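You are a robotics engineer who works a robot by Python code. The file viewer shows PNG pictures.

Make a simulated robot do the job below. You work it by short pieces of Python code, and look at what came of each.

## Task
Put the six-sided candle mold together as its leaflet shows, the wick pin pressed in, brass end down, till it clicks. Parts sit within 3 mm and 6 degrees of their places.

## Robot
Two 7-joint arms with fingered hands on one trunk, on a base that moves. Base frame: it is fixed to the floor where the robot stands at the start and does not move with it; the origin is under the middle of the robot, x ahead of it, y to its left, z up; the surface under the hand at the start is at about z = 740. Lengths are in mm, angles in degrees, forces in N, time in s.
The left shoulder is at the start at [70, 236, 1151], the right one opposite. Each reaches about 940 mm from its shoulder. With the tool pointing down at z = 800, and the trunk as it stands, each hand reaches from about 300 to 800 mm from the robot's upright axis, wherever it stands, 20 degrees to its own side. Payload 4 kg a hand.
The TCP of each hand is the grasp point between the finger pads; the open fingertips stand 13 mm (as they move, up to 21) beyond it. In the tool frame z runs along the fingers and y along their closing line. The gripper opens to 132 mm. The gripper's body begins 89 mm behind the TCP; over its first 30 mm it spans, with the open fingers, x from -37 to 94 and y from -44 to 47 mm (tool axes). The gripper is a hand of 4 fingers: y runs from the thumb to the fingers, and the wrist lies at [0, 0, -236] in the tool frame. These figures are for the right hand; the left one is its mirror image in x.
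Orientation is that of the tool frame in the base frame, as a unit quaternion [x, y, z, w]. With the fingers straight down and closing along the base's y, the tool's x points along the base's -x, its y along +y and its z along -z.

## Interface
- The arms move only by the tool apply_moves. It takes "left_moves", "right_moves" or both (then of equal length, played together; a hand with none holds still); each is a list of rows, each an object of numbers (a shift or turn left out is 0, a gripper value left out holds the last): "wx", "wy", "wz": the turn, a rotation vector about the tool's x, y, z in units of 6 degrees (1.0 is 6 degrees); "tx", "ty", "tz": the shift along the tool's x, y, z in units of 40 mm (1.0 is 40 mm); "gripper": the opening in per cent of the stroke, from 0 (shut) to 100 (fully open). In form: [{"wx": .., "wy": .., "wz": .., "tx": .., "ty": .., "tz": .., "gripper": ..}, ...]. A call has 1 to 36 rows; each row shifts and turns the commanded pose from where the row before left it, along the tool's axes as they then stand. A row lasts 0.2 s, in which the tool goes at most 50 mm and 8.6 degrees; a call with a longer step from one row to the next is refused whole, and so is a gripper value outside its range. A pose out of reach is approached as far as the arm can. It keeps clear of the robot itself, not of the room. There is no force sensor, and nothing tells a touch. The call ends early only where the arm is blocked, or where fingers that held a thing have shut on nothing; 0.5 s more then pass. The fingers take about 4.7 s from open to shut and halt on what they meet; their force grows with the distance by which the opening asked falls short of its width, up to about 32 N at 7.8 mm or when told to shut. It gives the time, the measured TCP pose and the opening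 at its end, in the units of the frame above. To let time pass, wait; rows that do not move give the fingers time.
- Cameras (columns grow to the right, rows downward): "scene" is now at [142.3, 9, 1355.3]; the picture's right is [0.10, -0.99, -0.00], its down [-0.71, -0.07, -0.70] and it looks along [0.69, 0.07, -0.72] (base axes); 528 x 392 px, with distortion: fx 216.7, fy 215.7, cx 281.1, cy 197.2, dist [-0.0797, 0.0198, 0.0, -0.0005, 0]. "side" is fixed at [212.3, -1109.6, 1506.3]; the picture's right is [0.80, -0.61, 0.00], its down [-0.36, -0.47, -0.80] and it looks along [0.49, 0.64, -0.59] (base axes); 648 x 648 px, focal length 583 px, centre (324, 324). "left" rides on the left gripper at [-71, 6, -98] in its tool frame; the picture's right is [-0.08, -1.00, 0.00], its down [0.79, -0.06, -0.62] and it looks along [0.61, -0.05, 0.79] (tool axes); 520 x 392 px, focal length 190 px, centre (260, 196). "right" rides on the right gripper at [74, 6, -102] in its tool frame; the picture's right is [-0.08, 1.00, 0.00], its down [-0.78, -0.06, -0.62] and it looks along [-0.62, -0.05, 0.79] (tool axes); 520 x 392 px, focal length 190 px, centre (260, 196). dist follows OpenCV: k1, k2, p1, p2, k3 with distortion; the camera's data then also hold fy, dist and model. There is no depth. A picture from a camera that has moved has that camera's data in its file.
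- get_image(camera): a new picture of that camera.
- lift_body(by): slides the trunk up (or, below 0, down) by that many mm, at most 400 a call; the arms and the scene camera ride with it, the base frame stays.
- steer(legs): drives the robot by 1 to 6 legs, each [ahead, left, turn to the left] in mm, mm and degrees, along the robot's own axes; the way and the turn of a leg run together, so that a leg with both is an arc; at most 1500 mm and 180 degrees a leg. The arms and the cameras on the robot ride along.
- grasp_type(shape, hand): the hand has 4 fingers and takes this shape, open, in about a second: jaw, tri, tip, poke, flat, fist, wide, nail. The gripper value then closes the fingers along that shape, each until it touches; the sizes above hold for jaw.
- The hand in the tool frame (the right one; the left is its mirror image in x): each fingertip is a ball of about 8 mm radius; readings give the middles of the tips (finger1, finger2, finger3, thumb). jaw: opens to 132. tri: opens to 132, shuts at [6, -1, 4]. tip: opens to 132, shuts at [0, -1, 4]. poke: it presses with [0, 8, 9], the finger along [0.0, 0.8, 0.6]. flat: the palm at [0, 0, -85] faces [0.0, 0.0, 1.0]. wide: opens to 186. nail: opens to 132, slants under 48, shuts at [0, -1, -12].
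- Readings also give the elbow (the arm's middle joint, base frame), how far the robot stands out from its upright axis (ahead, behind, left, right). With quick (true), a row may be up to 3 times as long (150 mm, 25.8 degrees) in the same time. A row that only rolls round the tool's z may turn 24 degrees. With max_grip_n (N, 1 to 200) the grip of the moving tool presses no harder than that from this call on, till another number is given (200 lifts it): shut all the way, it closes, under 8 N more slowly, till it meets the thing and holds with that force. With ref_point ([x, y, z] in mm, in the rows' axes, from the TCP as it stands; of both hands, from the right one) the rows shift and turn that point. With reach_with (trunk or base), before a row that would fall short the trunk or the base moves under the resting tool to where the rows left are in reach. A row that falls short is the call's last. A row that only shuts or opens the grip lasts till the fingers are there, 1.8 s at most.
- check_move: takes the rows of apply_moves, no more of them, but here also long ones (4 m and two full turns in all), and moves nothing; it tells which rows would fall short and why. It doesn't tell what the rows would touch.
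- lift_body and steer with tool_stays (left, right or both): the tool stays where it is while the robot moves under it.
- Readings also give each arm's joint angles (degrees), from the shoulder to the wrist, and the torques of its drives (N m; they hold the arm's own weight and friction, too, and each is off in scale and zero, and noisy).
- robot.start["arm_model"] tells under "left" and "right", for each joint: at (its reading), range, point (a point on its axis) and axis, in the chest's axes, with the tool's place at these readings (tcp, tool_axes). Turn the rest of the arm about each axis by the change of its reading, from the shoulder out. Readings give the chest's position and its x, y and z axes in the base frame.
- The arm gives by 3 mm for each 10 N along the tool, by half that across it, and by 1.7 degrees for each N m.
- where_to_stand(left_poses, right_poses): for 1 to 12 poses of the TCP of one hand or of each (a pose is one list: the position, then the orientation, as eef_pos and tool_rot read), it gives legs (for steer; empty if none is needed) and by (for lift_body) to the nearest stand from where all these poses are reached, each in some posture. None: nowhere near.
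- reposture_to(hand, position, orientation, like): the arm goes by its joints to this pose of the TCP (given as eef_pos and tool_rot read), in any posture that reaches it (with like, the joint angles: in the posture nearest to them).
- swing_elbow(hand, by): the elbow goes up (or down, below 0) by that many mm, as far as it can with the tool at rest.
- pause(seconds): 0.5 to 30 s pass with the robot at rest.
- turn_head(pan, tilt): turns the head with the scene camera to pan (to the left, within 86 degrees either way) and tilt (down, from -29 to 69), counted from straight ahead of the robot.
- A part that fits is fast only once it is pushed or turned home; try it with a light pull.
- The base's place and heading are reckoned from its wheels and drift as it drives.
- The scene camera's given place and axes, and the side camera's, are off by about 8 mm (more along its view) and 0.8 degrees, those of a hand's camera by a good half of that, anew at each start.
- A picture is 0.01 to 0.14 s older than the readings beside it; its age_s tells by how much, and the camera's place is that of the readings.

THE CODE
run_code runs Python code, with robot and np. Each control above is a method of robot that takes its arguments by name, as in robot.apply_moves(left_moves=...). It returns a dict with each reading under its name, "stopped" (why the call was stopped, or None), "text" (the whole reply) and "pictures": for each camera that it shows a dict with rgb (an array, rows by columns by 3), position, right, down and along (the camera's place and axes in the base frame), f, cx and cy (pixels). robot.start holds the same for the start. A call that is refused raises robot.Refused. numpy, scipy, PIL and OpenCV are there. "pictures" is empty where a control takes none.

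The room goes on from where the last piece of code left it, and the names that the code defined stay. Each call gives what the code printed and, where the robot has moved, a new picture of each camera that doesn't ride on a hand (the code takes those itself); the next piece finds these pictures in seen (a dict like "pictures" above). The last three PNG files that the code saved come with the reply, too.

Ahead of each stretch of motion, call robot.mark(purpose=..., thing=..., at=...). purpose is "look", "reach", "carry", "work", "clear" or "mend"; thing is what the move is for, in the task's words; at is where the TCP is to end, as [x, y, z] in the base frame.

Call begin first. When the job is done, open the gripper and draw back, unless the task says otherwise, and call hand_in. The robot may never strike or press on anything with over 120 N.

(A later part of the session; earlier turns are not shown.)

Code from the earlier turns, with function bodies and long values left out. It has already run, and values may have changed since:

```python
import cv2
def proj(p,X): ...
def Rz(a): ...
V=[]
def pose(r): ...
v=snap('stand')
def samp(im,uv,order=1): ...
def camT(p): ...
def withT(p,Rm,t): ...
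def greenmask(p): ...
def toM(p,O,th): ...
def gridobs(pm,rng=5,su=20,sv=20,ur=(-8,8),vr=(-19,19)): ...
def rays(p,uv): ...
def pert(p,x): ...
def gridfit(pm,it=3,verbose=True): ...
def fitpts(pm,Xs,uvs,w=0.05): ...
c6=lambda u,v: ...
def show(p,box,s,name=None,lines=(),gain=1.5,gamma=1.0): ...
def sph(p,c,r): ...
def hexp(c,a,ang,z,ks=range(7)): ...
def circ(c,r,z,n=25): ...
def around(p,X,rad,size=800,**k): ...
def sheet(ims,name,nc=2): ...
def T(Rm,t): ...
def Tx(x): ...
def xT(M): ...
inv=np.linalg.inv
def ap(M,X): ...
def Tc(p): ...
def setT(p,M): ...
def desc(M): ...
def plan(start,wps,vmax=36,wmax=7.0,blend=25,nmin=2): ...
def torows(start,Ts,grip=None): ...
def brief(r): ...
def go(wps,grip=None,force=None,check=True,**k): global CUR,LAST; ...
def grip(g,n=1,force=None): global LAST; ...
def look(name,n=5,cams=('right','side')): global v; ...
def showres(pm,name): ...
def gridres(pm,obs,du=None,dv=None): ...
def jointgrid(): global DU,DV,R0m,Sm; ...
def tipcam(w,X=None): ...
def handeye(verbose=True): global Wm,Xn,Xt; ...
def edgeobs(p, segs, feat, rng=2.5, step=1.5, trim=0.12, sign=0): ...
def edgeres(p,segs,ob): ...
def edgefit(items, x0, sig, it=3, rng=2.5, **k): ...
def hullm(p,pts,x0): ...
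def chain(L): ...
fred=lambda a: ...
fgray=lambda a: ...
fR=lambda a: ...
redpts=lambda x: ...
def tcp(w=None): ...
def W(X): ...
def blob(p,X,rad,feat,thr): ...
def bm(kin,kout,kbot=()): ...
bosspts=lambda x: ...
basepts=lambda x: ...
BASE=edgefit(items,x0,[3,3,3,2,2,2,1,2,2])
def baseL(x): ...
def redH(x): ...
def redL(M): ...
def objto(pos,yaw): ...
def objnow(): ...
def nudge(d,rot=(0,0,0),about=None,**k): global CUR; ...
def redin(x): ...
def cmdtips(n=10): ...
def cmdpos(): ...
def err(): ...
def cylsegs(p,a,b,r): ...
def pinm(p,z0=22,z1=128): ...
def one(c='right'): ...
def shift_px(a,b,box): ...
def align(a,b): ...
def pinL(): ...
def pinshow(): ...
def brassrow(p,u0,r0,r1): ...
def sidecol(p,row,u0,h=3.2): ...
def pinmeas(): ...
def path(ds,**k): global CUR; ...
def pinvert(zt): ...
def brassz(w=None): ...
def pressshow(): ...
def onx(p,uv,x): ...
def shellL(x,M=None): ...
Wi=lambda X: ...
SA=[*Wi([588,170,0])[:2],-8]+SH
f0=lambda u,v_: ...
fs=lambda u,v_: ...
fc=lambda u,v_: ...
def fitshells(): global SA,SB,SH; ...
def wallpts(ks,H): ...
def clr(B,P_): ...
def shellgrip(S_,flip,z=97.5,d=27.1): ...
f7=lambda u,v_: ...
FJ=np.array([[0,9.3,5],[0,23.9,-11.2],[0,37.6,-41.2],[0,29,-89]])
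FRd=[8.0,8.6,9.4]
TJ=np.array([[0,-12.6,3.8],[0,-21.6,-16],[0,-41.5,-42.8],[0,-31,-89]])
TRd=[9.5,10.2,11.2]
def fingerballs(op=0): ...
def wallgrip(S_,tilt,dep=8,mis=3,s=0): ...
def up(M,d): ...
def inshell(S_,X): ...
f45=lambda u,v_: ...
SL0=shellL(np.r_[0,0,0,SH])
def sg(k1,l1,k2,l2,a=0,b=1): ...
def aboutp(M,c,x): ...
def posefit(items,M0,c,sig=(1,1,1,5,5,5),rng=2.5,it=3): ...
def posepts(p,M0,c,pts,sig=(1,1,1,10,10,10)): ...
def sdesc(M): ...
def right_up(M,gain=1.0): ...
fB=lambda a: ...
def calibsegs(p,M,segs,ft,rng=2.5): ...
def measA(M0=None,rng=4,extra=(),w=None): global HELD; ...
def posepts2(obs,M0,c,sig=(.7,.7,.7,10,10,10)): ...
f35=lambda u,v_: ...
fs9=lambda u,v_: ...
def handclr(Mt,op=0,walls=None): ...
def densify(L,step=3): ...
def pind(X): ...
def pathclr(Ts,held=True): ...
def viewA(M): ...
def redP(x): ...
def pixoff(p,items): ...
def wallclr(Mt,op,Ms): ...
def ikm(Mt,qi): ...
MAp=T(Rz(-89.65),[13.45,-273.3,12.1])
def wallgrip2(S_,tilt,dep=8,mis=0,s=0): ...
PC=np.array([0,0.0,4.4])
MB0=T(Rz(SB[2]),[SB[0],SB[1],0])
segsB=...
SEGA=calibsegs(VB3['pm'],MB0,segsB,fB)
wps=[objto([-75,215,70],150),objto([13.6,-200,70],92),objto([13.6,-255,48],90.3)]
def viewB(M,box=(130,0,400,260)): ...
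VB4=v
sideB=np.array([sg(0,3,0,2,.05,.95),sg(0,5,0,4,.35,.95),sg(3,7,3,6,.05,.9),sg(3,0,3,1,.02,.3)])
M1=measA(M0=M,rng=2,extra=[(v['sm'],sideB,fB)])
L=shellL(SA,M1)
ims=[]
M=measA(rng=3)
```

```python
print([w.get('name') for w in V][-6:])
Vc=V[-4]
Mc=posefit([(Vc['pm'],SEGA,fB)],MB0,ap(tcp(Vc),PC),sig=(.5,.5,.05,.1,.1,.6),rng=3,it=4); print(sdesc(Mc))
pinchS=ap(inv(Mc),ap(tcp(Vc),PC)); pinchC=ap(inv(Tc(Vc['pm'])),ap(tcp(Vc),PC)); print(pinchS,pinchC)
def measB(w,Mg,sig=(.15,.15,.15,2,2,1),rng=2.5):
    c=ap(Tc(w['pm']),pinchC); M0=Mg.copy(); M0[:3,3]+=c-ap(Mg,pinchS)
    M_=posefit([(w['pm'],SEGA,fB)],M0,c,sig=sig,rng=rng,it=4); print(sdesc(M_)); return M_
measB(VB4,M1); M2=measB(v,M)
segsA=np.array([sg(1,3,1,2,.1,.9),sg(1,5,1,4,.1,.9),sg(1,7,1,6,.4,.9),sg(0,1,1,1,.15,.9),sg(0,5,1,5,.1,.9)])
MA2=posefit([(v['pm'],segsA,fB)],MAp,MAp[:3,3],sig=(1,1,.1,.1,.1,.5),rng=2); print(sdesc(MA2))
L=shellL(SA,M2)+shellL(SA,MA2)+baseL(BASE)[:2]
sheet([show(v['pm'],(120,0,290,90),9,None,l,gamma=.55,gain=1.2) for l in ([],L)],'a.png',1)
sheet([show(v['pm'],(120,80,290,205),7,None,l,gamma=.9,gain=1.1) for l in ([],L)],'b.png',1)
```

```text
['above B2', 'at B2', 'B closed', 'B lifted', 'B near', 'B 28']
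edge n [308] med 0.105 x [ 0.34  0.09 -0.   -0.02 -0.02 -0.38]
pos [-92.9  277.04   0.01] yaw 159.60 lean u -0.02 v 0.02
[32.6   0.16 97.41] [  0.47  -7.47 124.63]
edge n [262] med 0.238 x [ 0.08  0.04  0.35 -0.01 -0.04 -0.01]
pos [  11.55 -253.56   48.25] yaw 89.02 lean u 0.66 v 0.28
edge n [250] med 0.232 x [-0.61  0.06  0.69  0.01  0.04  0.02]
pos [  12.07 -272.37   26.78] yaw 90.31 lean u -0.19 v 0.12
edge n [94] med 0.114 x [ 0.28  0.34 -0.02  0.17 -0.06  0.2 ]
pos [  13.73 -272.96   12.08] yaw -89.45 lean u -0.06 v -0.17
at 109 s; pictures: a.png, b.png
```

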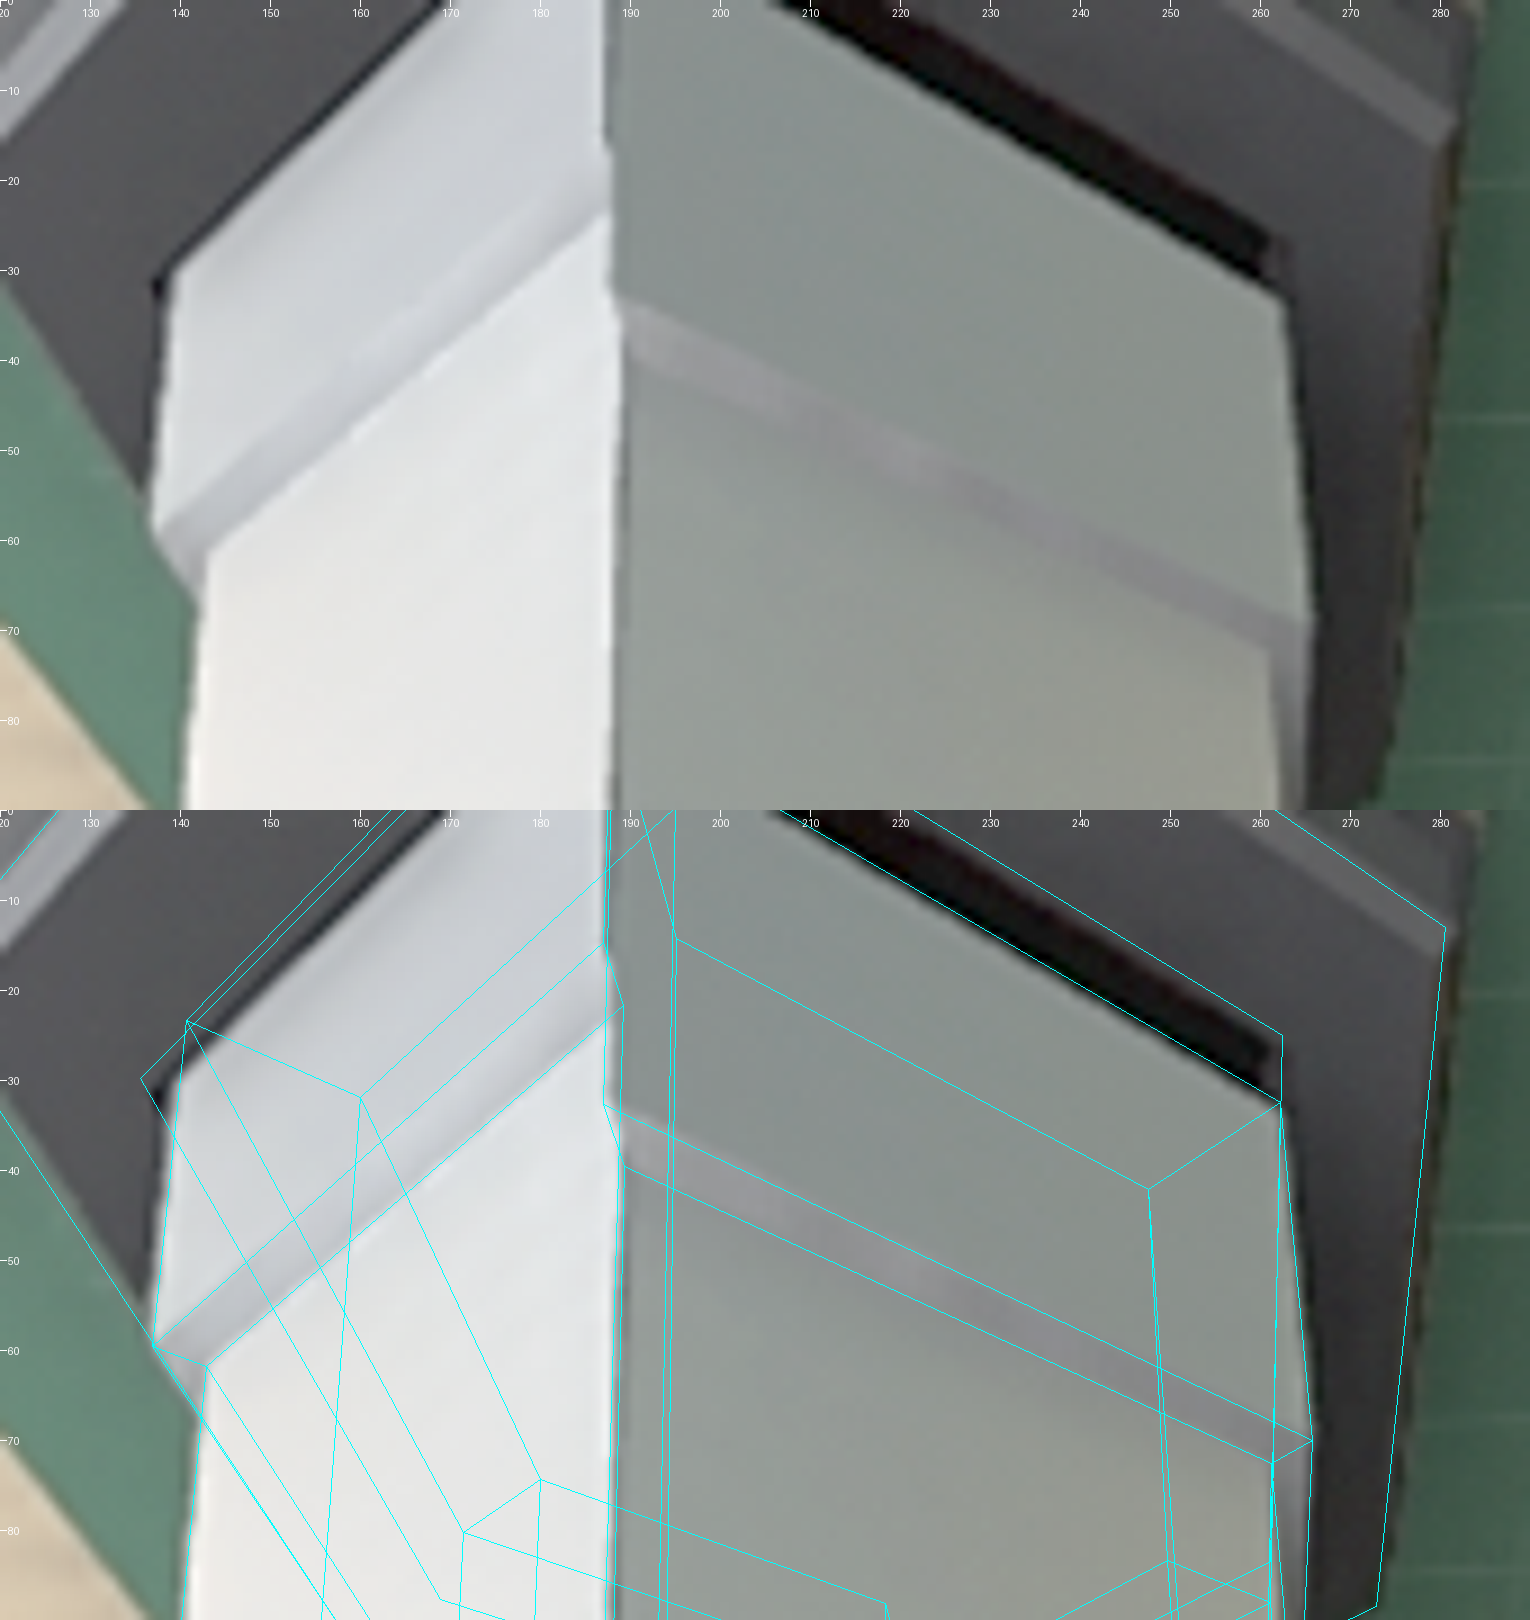

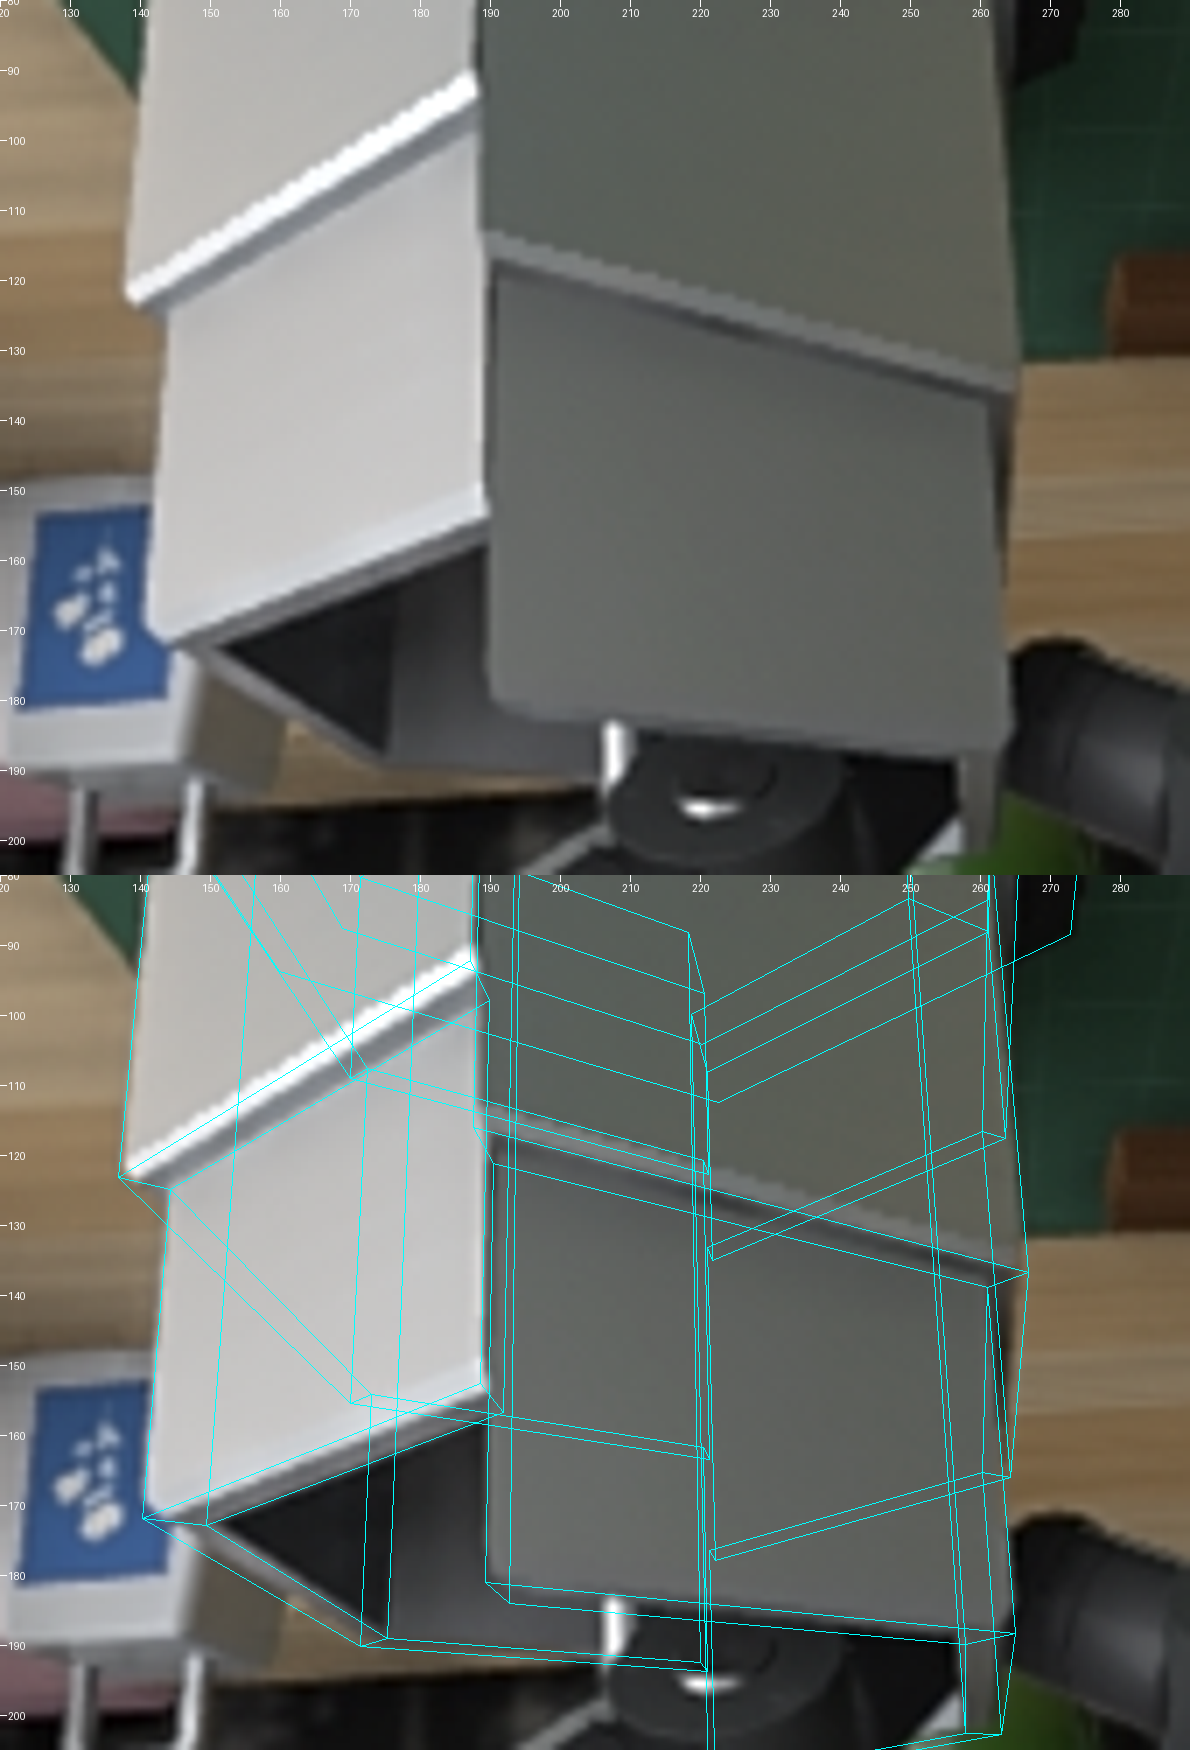

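```python
M2=Tc(v['pm'])@inv(Tc(VB4['pm']))@M1; print(sdesc(M2))
SEGB0=SEGA; SEGA=calibsegs(v['pm'],M2,segsB[[0,1,2,3,4,5,6,9,11]],fB); HELD=inv(tcp())@M2; VB5=v; HELDB5=HELD.copy()
path([[1.0,-0.4,-1],[1.0,-0.4,-6]],vmax=2.5)
look('B 21',5)
M=measA(rng=3); print('rel change',xT(inv(HELDB5)@HELD)); viewB(M,(130,0,330,260)); err()
```

```text
pos [  12.7  -271.92   26.25] yaw 90.14 lean u -0.18 v -0.16
offsets [-0.73, -0.81, -0.39, -0.38, -0.69, -0.44, 0.08, 0.31, -0.35]
t 109.9 stopped None pos [754.7, -211.8, 869.7] gap 0.3 tips [[22.6, 81.3, 2.4], [0.5, 6.6, 5.2], [-22.8, 77.9, 3.5], [0.3, -9.5, 3.3]] 
 q [81.4, 91.6, -110.3, 123.0, -26.4, -31.7, 17.8] tq [10.14, 1.6, 10.22, 1.18, 1.42, -0.9, -0.1] chest [166.5, 89.6, 1251.2]
grid n 72 med res px 0.083
vs guess [-0.54  0.16  1.04 -0.11  0.03 -0.01]
tcp by grid pos [  10.79 -239.52  120.71] psi 3.57 tilt 38.69 roll 1.35 | cam in tool [ 1.38 -0.01 -1.48 -0.08  0.14  0.07]
edge n [213] med 0.161 x [-1.84  0.3   0.77 -0.   -0.64  1.03]
pos [  14.03 -271.21   20.87] yaw 91.17 lean u -0.80 v -0.18
pinch in shell [32.23 -1.51 96.3 ]
rel change [ 0.32  0.17  0.79 -0.64  0.    1.03]
actual-cmd [ 0.55  1.29 -0.65]
at 110 s; pictures: scene, side, a.png, b.png
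```

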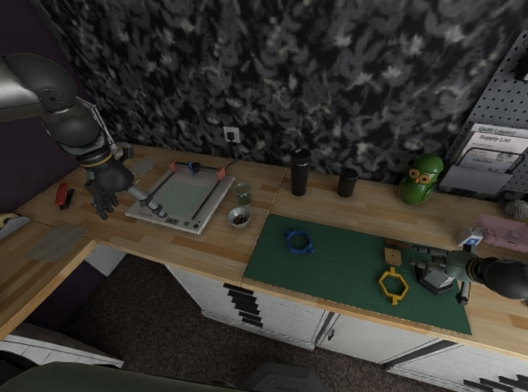

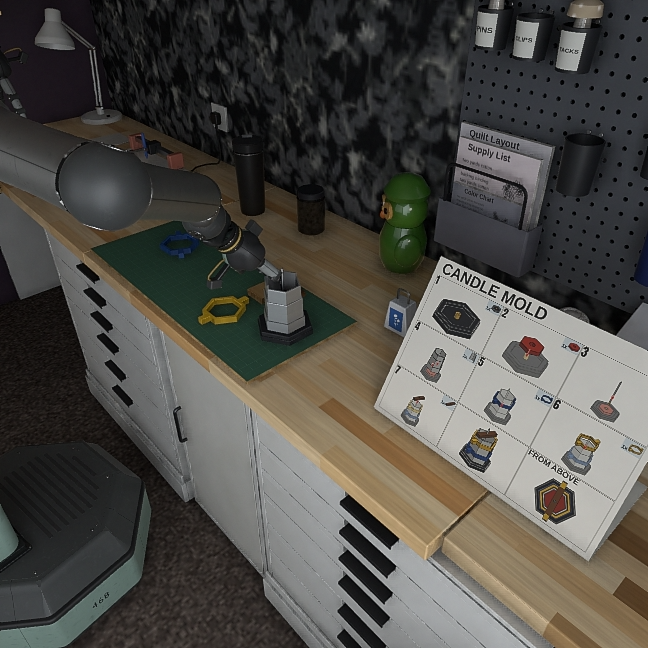

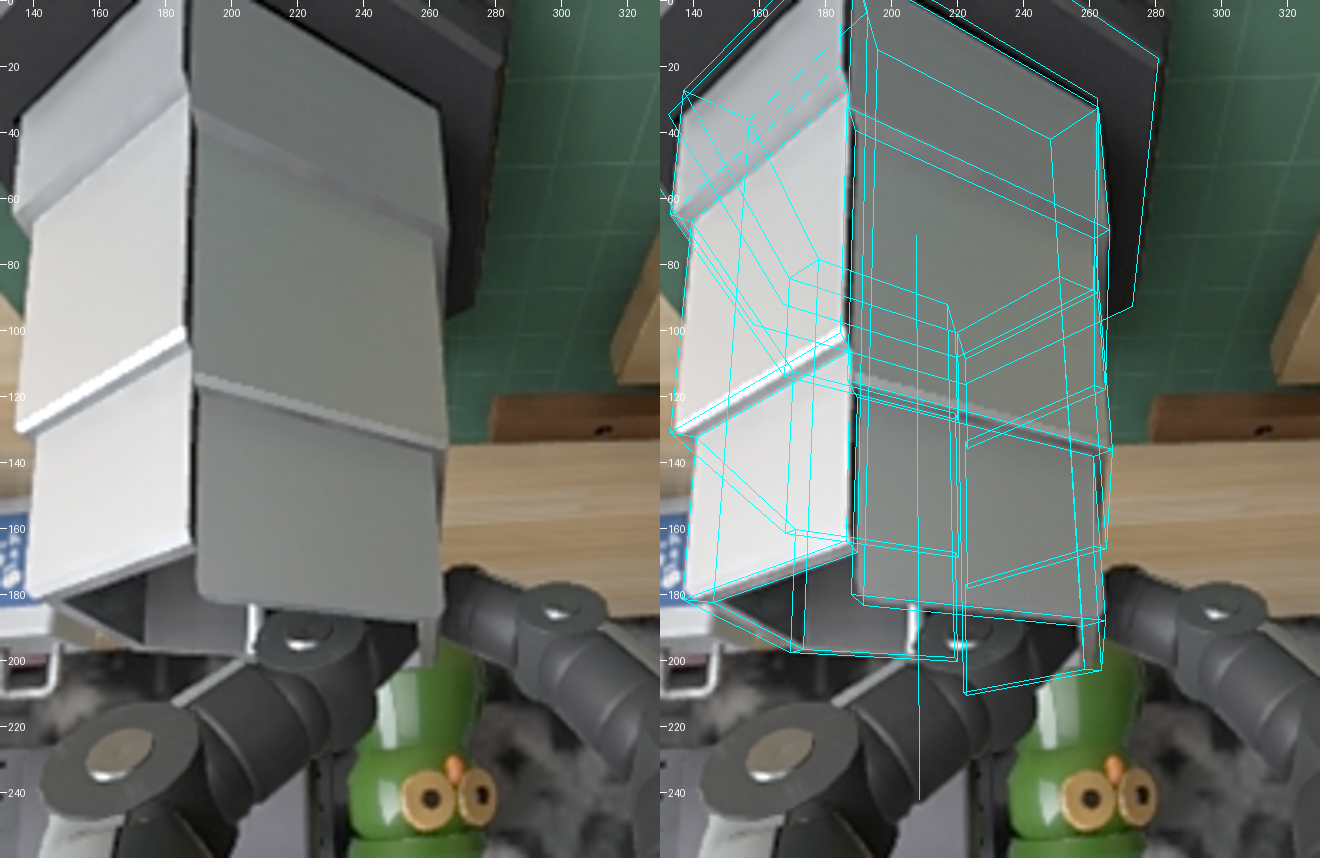

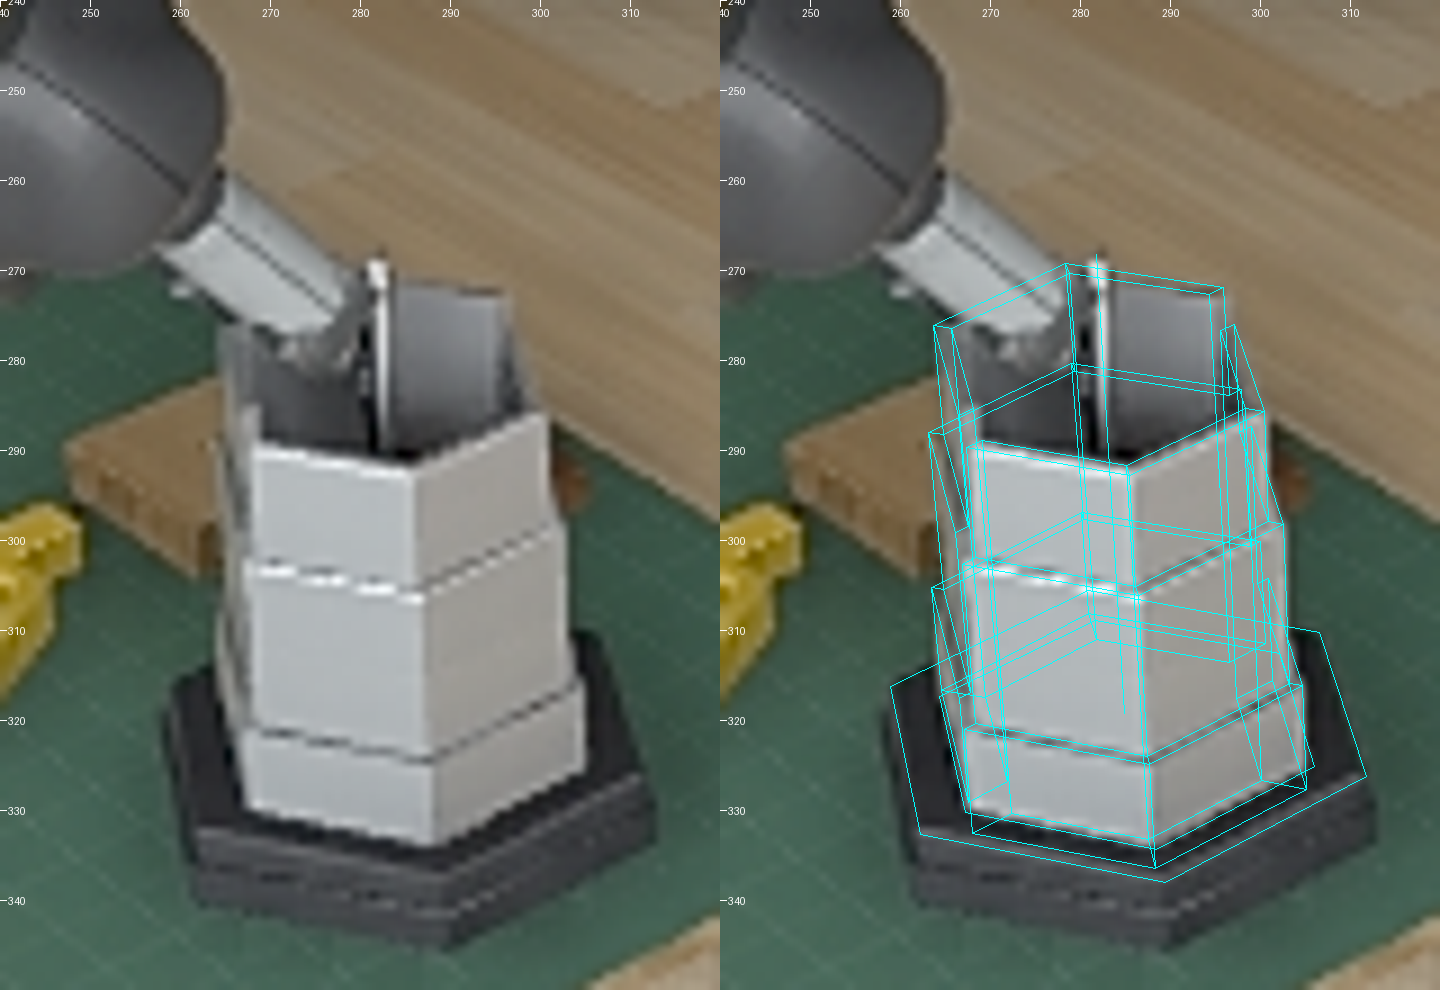

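```python
HELD=HELDB5.copy(); print(sdesc(tcp()@HELD))
def imshift(a,b,box):
    x0,y0,x1,y1=box; A=cv2.cvtColor(a['rgb'].astype(np.uint8),cv2.COLOR_RGB2GRAY).astype(np.float32); B=cv2.cvtColor(b['rgb'].astype(np.uint8),cv2.COLOR_RGB2GRAY).astype(np.float32)
    Wp=np.array([[1,0,x0],[0,1,y0]],np.float32)
    try:
        c,Wp=cv2.findTransformECC(A[y0:y1,x0:x1],B,Wp,cv2.MOTION_TRANSLATION,(3,50,1e-4),None,1); return (Wp[:,2]-[x0,y0]).round(2),round(c,2)
    except Exception as e: return None
BOXB=[(255,27,270,42),(256,128,271,143),(256,178,270,192),(186,174,200,186)]
print([imshift(VB5['pm'],v['pm'],b) for b in BOXB])
path([[-0.4,-1.1,-0.5],[-0.4,-1.1,-4]],vmax=1.8)
look('B 16',5)
M=tcp()@HELD; print(sdesc(M)); print([imshift(VB5['pm'],v['pm'],b) for b in BOXB]); viewB(M,(130,0,330,260)); err()
```

```text
pos [  14.2  -271.53   20.09] yaw 90.14 lean u -0.17 v -0.17
[(array([0.23, 0.02]), 0.99), (array([0.34, 1.03]), 0.75), (array([-0.02, -0.04]), 1.0), (array([-0.13,  0.08]), 0.99)]
t 111.2 stopped None pos [753.5, -213.9, 866.4] gap 0.3 tips [[22.6, 81.3, 2.4], [0.5, 6.6, 5.2], [-22.8, 77.9, 3.5], [0.3, -9.5, 3.3]] 
 q [80.8, 91.6, -110.6, 122.7, -25.3, -31.7, 17.1] tq [9.78, 3.74, 9.55, 0.41, 1.42, -0.83, -0.22] chest [166.6, 89.7, 1251.2]
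grid n 69 med res px 0.073
vs guess [ 0.59 -0.15 -0.97 -0.03 -0.07 -0.06]
tcp by grid pos [   9.45 -241.01  116.87] psi 3.56 tilt 38.67 roll 1.32 | cam in tool [ 1.06  0.   -0.32 -0.13  0.08  0.08]
pos [  12.79 -273.07   16.26] yaw 90.11 lean u -0.14 v -0.14
[(array([0.32, 3.19]), 0.97), (array([0.17, 0.76]), 0.58), (array([-0.16, -0.39]), 1.0), (array([0.11, 1.44]), 0.68)]
actual-cmd [-0.36  0.89 -0.44]
at 111 s; pictures: scene, side, a.png, b.png
```

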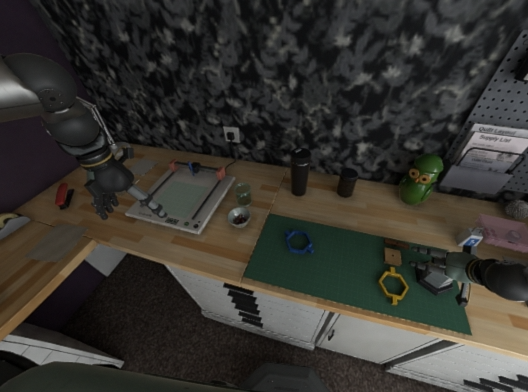

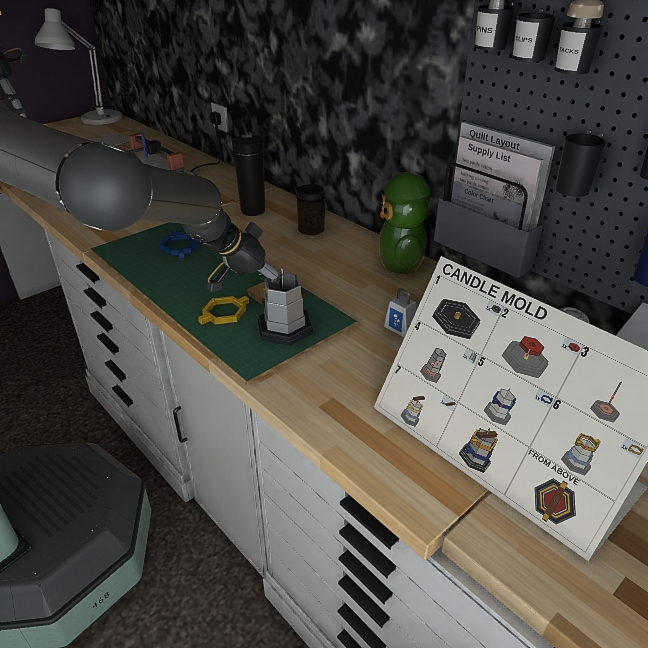

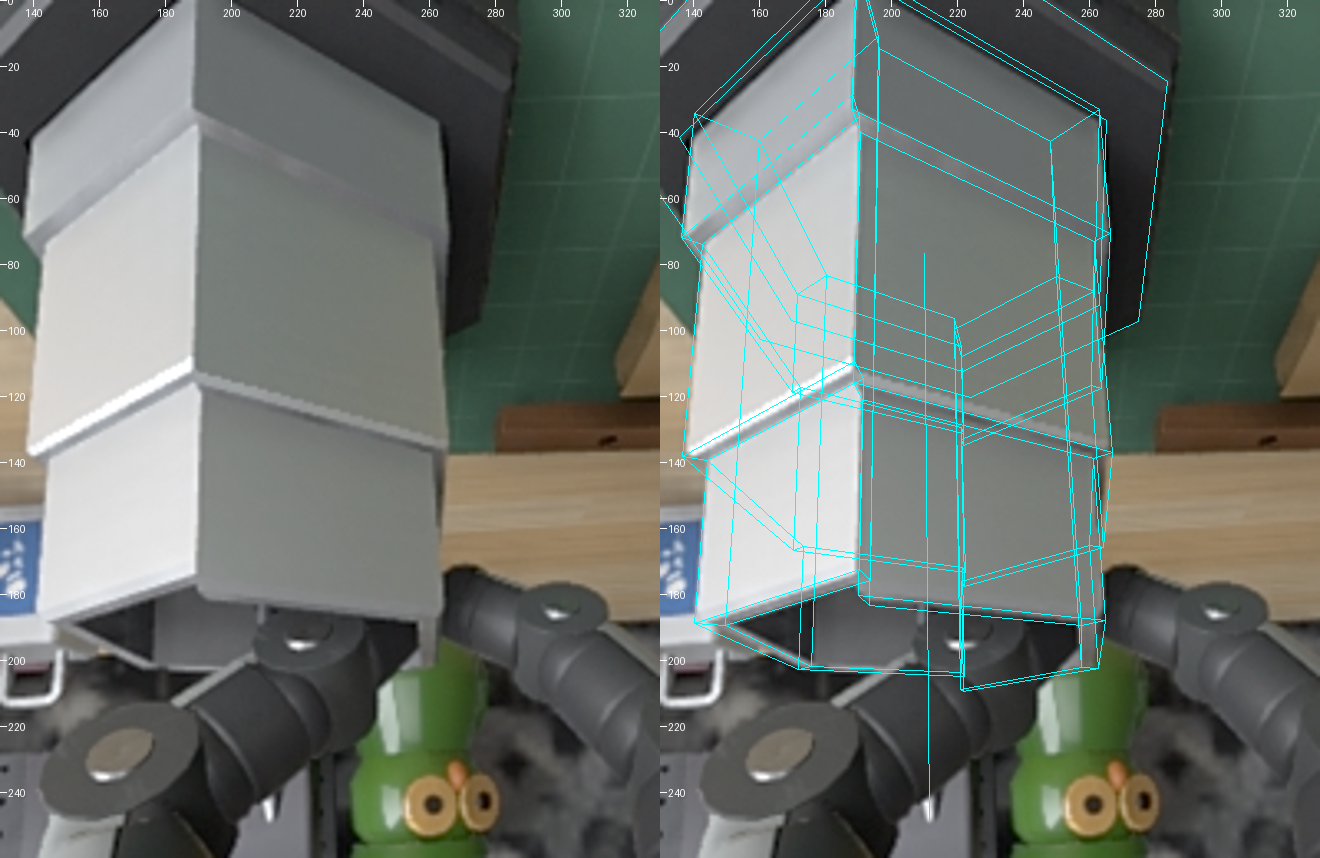

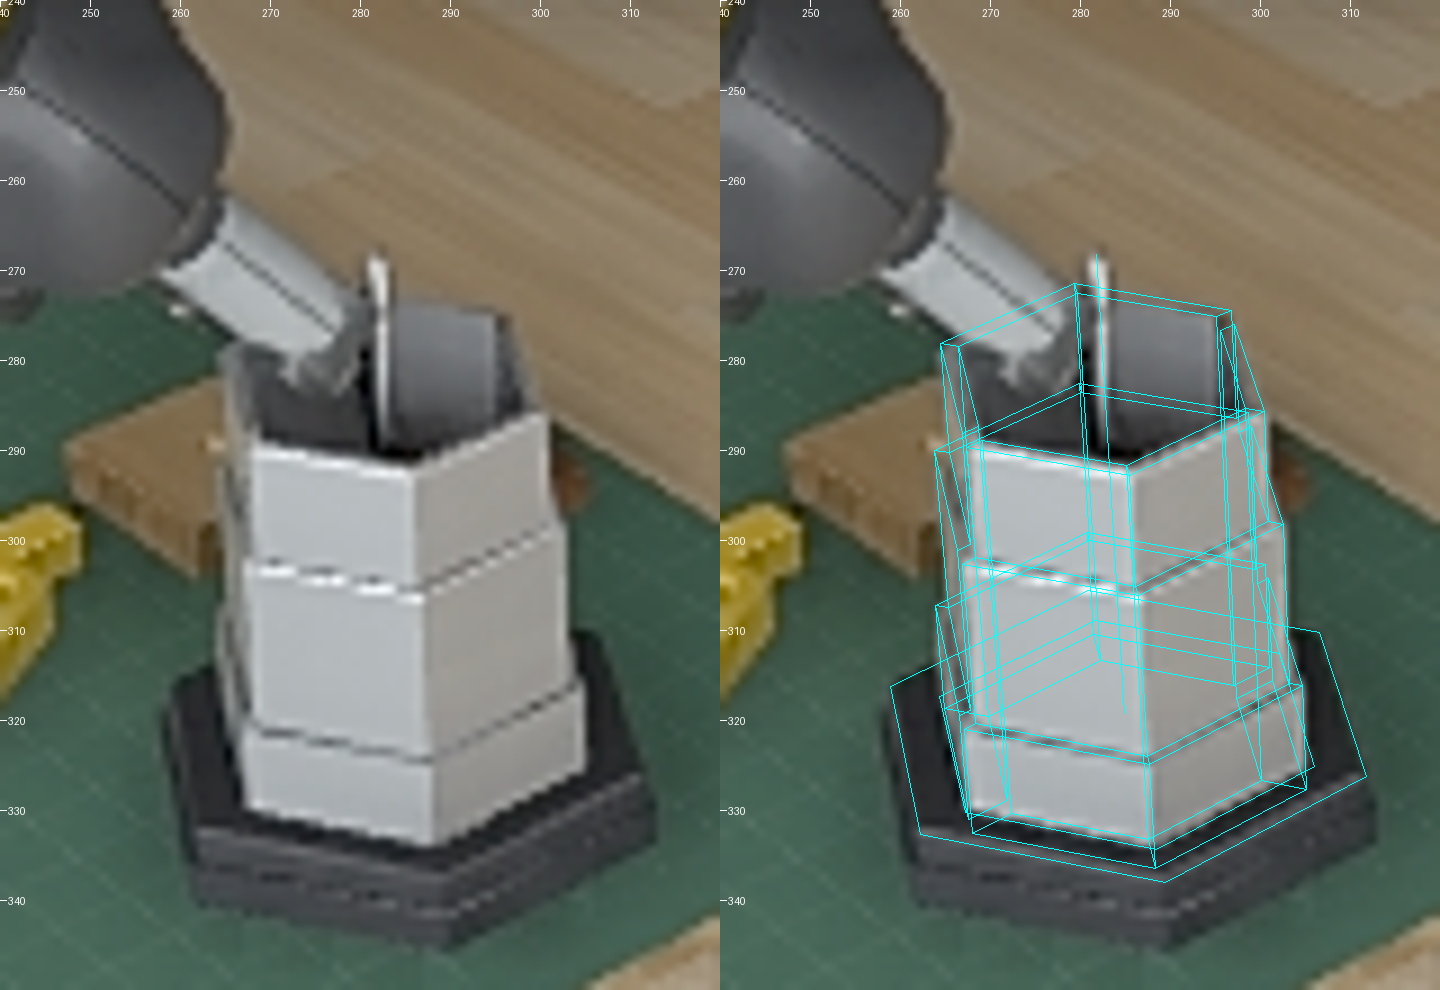

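```python
path([[0.5,0.2,-3.8]],vmax=1.8)
look('B 12',5)
M=tcp()@HELD; print(sdesc(M)); print([imshift(VB5['pm'],v['pm'],b) for b in BOXB]); viewB(M,(130,0,330,260)); err()
for op in (0,6,9,12,15): print(op,handclr(tcp(),op))
```

```text
t 112.2 stopped None pos [754.8, -213.4, 862.0] gap 0.3 tips [[22.6, 81.3, 2.4], [0.5, 6.6, 5.2], [-22.8, 77.9, 3.5], [0.3, -9.5, 3.3]] 
 q [80.3, 91.2, -111.0, 122.2, -24.1, -31.7, 16.7] tq [9.28, 3.51, 8.03, 1.82, 0.98, -0.77, -0.17] chest [166.6, 89.7, 1251.3]
grid n 72 med res px 0.073
vs guess [-0.06 -0.47  0.68  0.22  0.18  0.07]
tcp by grid pos [  10.91 -241.    112.44] psi 3.53 tilt 38.70 roll 1.47 | cam in tool [ 0.7  -0.73 -1.35  0.03  0.09  0.13]
pos [  14.34 -272.82   11.76] yaw 90.18 lean u -0.16 v -0.27
[(array([0.53, 6.35]), 0.97), (array([0.24, 1.51]), 0.47), (array([-0.05,  0.41]), 1.0), None]
actual-cmd [ 0.63  0.83 -1.07]
0 [np.float64(31.3), np.float64(1.7)]
6 [np.float64(37.3), np.float64(-2.8)]
9 [np.float64(40.3), np.float64(-5.3)]
12 [np.float64(43.3), np.float64(-7.7)]
15 [np.float64(46.3), np.float64(-10.0)]
at 112 s; pictures: scene, side, a.png, b.png
```

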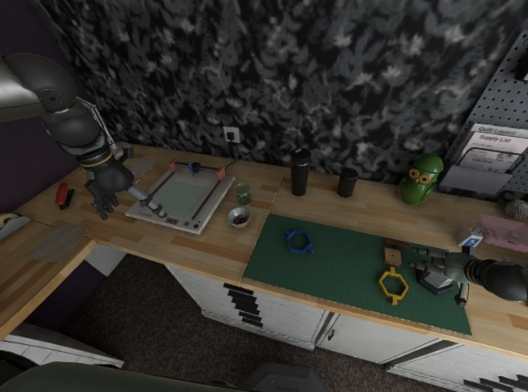

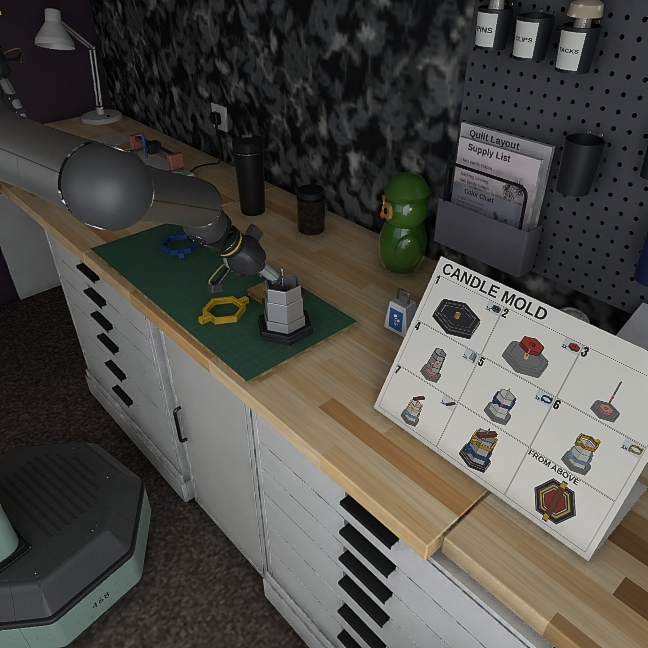

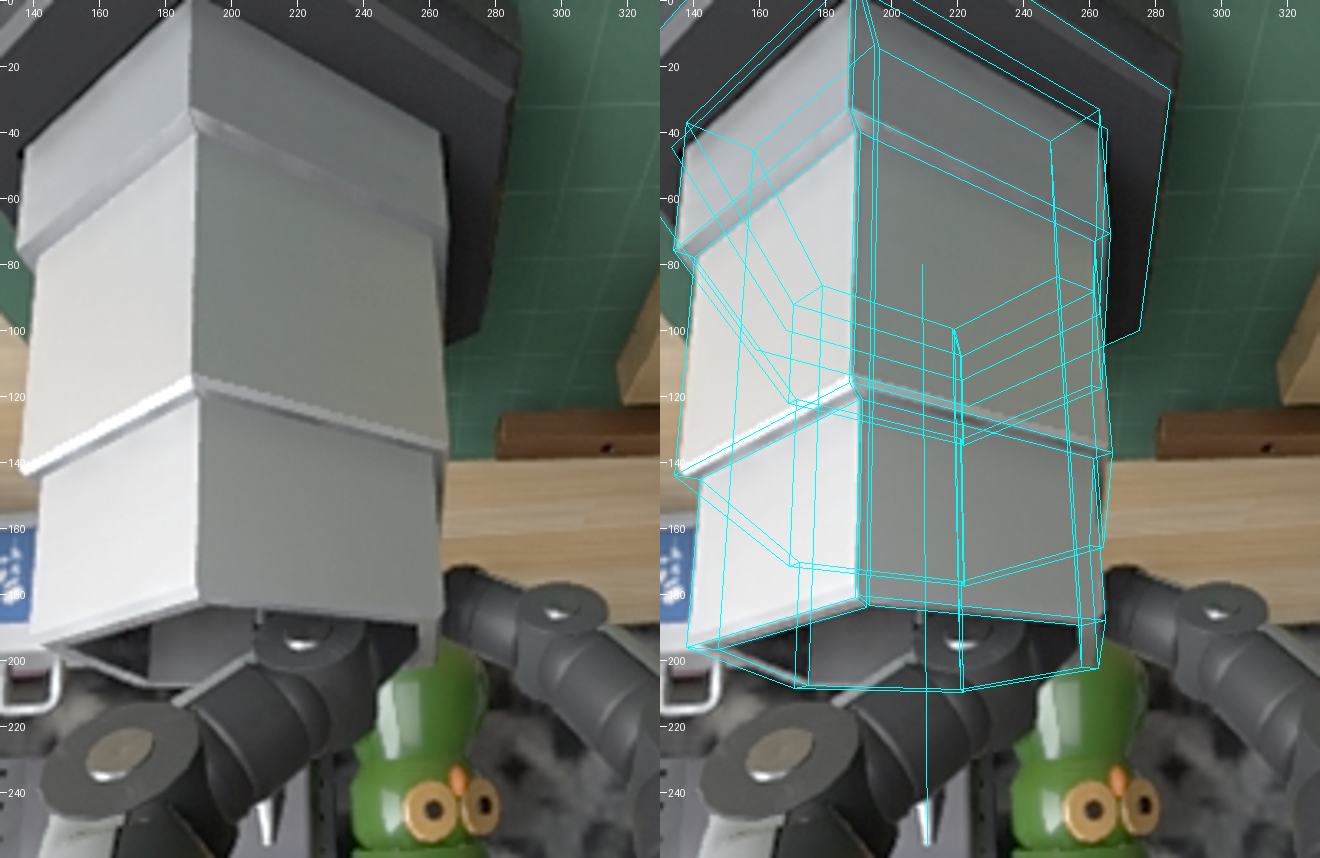

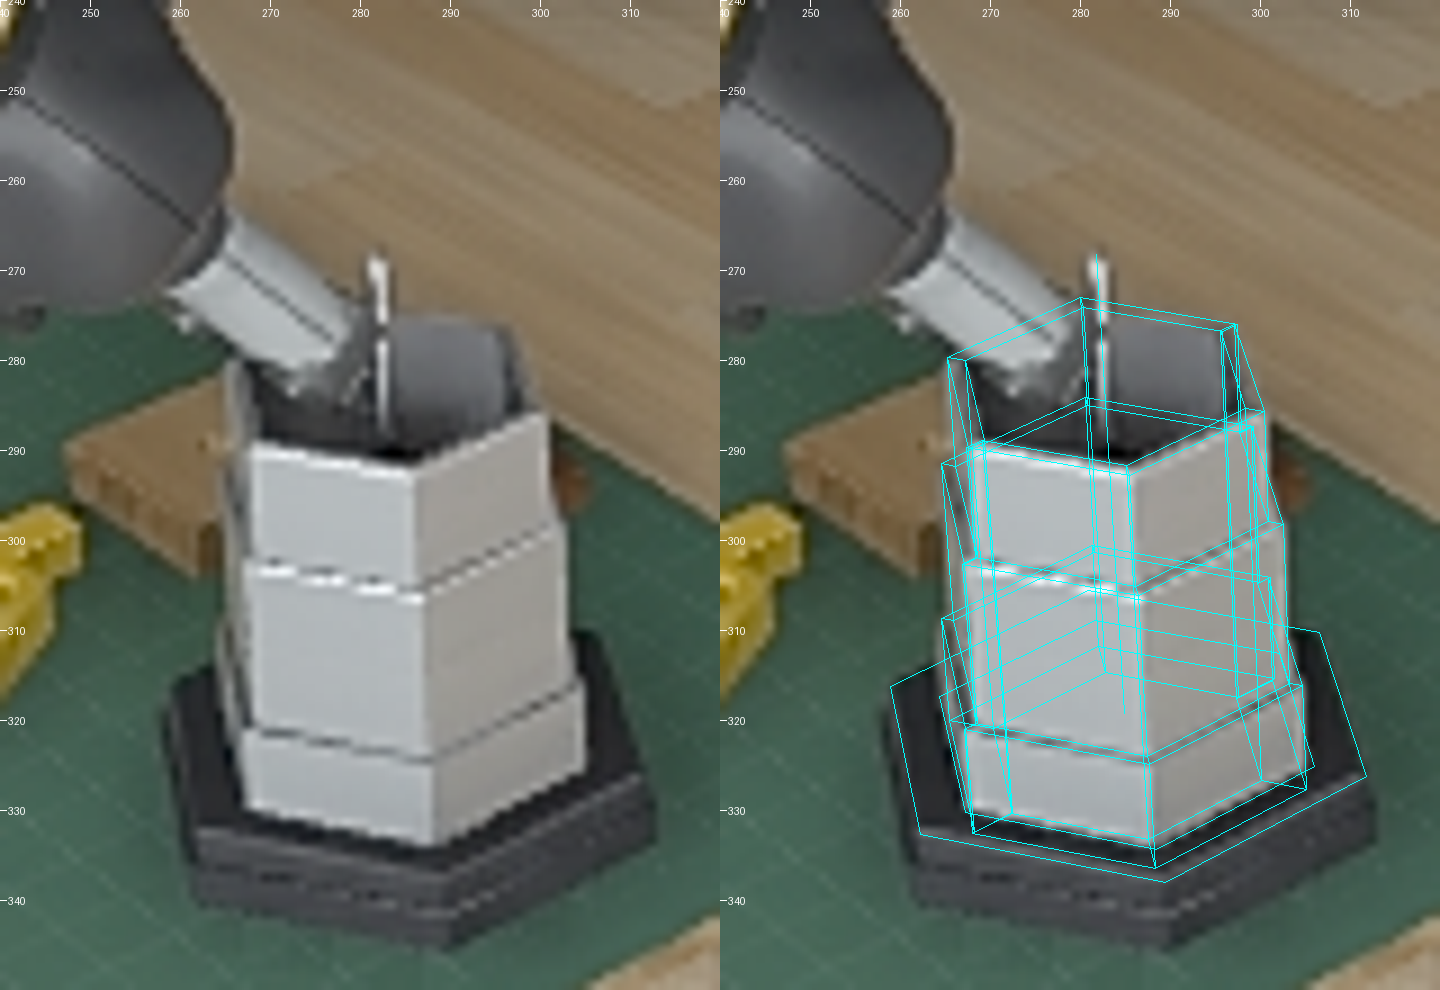

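```python
MBp=T(Rz(90.2),[13.9,-272.8,12.1]); G=tcp()
print(TJ,TRd,FJ,FRd)
for op in (0,2.8,3.5,6):
    for d in ([0,0,0],[0,1,0],[-3,1,0],[-3,1,3],[-6,1,6],[-8,1,12],[-12,1,20],[-16,3,30]):
        Gd=T(G[:3,:3],G[:3,3]+d); print(op,d,float(handclr(Gd,op)[1]),wallclr(Gd,op,[MAp,MBp]))
```

```text
[[  0.  -12.6   3.8]
 [  0.  -21.6 -16. ]
 [  0.  -41.5 -42.8]
 [  0.  -31.  -89. ]] [9.5, 10.2, 11.2] [[  0.    9.3   5. ]
 [  0.   23.9 -11.2]
 [  0.   37.6 -41.2]
 [  0.   29.  -89. ]] [8.0, 8.6, 9.4]
0 [0, 0, 0] 1.7 [-0.5, 1.2]
0 [0, 1, 0] 2.3 [0.5, 0.2]
0 [-3, 1, 0] 4.8 [0.5, 0.2]
0 [-3, 1, 3] 4.8 [0.4, 0.1]
0 [-6, 1, 6] 7.2 [0.4, 0.2]
0 [-8, 1, 12] 8.5 [1.2, 0.9]
0 [-12, 1, 20] 11.1 [6.3, 5.9]
0 [-16, 3, 30] 15.3 [15.9, 13.1]
2.8 [0, 0, 0] -0.3 [2.2, 4.0]
2.8 [0, 1, 0] 0.3 [3.2, 3.0]
2.8 [-3, 1, 0] 2.7 [3.2, 2.9]
2.8 [-3, 1, 3] 2.7 [3.2, 2.9]
2.8 [-6, 1, 6] 4.7 [3.2, 3.0]
2.8 [-8, 1, 12] 6.1 [3.8, 3.6]
2.8 [-12, 1, 20] 8.8 [8.1, 7.0]
2.8 [-16, 3, 30] 13.0 [17.3, 13.5]
3.5 [0, 0, 0] -0.8 [2.9, 4.7]
3.5 [0, 1, 0] -0.2 [3.9, 3.7]
3.5 [-3, 1, 0] 2.1 [3.9, 3.6]
3.5 [-3, 1, 3] 2.1 [3.9, 3.6]
3.5 [-6, 1, 6] 4.2 [3.9, 3.6]
3.5 [-8, 1, 12] 5.5 [4.4, 4.2]
3.5 [-12, 1, 20] 8.2 [8.6, 7.3]
3.5 [-16, 3, 30] 12.4 [17.7, 13.6]
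6 [0, 0, 0] -2.8 [5.4, 7.1]
6 [0, 1, 0] -2.1 [6.4, 6.1]
6 [-3, 1, 0] -0.0 [6.4, 6.1]
6 [-3, 1, 3] -0.0 [6.4, 6.1]
6 [-6, 1, 6] 2.1 [6.4, 6.1]
6 [-8, 1, 12] 3.5 [6.8, 6.6]
6 [-12, 1, 20] 6.2 [10.5, 8.3]
6 [-16, 3, 30] 10.5 [19.2, 14.1]
at 112 s; pictures: none, as the robot has not moved
```

```python
robot.mark(purpose='clear',thing='second shell half',at=W(G[:3,3]+[-25,10,70]))
Ts=[T(G[:3,:3],G[:3,3]+d) for d in ([-1,0.1,0],[-3.5,0.4,0.8],[-5,0.5,2])]
LAST=robot.apply_moves(right_moves=torows(G,Ts,6.0)); brief(LAST)
look('B released',5)
print([imshift(V[-2]['sm'],v['sm'],b) for b in [(265,285,305,310),(258,325,315,348)]]); viewB(MBp,(130,0,330,260))
ims=[]
for w in V:
    if 'pm' not in w: continue
    uv=proj(w['pm'],np.array([[40,215,6.]]))[0]; d=np.array([40,215,6.])-w['pm']['position']
    if d@w['pm']['along']>0 and 0<uv[0]<520 and 0<uv[1]<392: print(V.index(w) if False else [i for i,x in enumerate(V) if x is w][0],w.get('name'),uv.round(),np.linalg.norm(d).round(),w['pm']['position'])
```

```text
t 113.3 stopped None pos [747.3, -214.9, 864.0] gap 8.8 tips [[22.6, 81.3, 2.4], [1.0, 9.4, 5.0], [-22.8, 77.9, 3.5], [0.6, -13.4, 3.2]] 
 q [80.2, 92.1, -110.8, 123.3, -24.4, -32.1, 16.6] tq [9.84, 2.8, 8.47, 0.35, 0.94, -0.59, -0.05] chest [166.2, 89.8, 1251.2]
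grid n 74 med res px 0.092
vs guess [-0.74  0.92 -0.25 -0.05 -0.07 -0.15]
tcp by grid pos [   4.67 -240.84  114.93] psi 3.62 tilt 38.69 roll 1.31 | cam in tool [-0.12  1.23 -0.   -0.12 -0.01  0.16]
[(array([ 0.02, -0.  ]), 1.0), (array([0.01, 0.01]), 1.0)]
0 stand [397. 127.] 439.0 [-47.79 -40.64 352.12]
28 above B [259. 224.] 344.0 [-187.4   316.83  243.1 ]
29 at B [261. 245.] 308.0 [-181.81  316.25  193.91]
30 B gripped [261. 244.] 309.0 [-181.5   316.5   195.59]
31 B released [261. 244.] 309.0 [-181.37  315.97  195.92]
32 above A [139.  92.] 271.0 [-106.73   36.44  146.96]
33 at A [140. 119.] 254.0 [-106.82   38.23  114.21]
34 A gripped [140. 119.] 254.0 [-106.65   38.58  114.47]
35 A lifted [141. 107.] 261.0 [-106.52   37.09  127.87]
36 A righted [133. 122.] 261.0 [-104.03   36.83  131.01]
42 above B2 [30. 47.] 267.0 [-168.96  177.68  167.27]
43 at B2 [16. 77.] 248.0 [-169.12  177.78  134.35]
44 B closed [16. 77.] 248.0 [-168.8   177.88  134.19]
45 B lifted [25. 52.] 261.0 [-168.44  177.88  158.32]
at 113 s; pictures: scene, side, a.png, b.png
```

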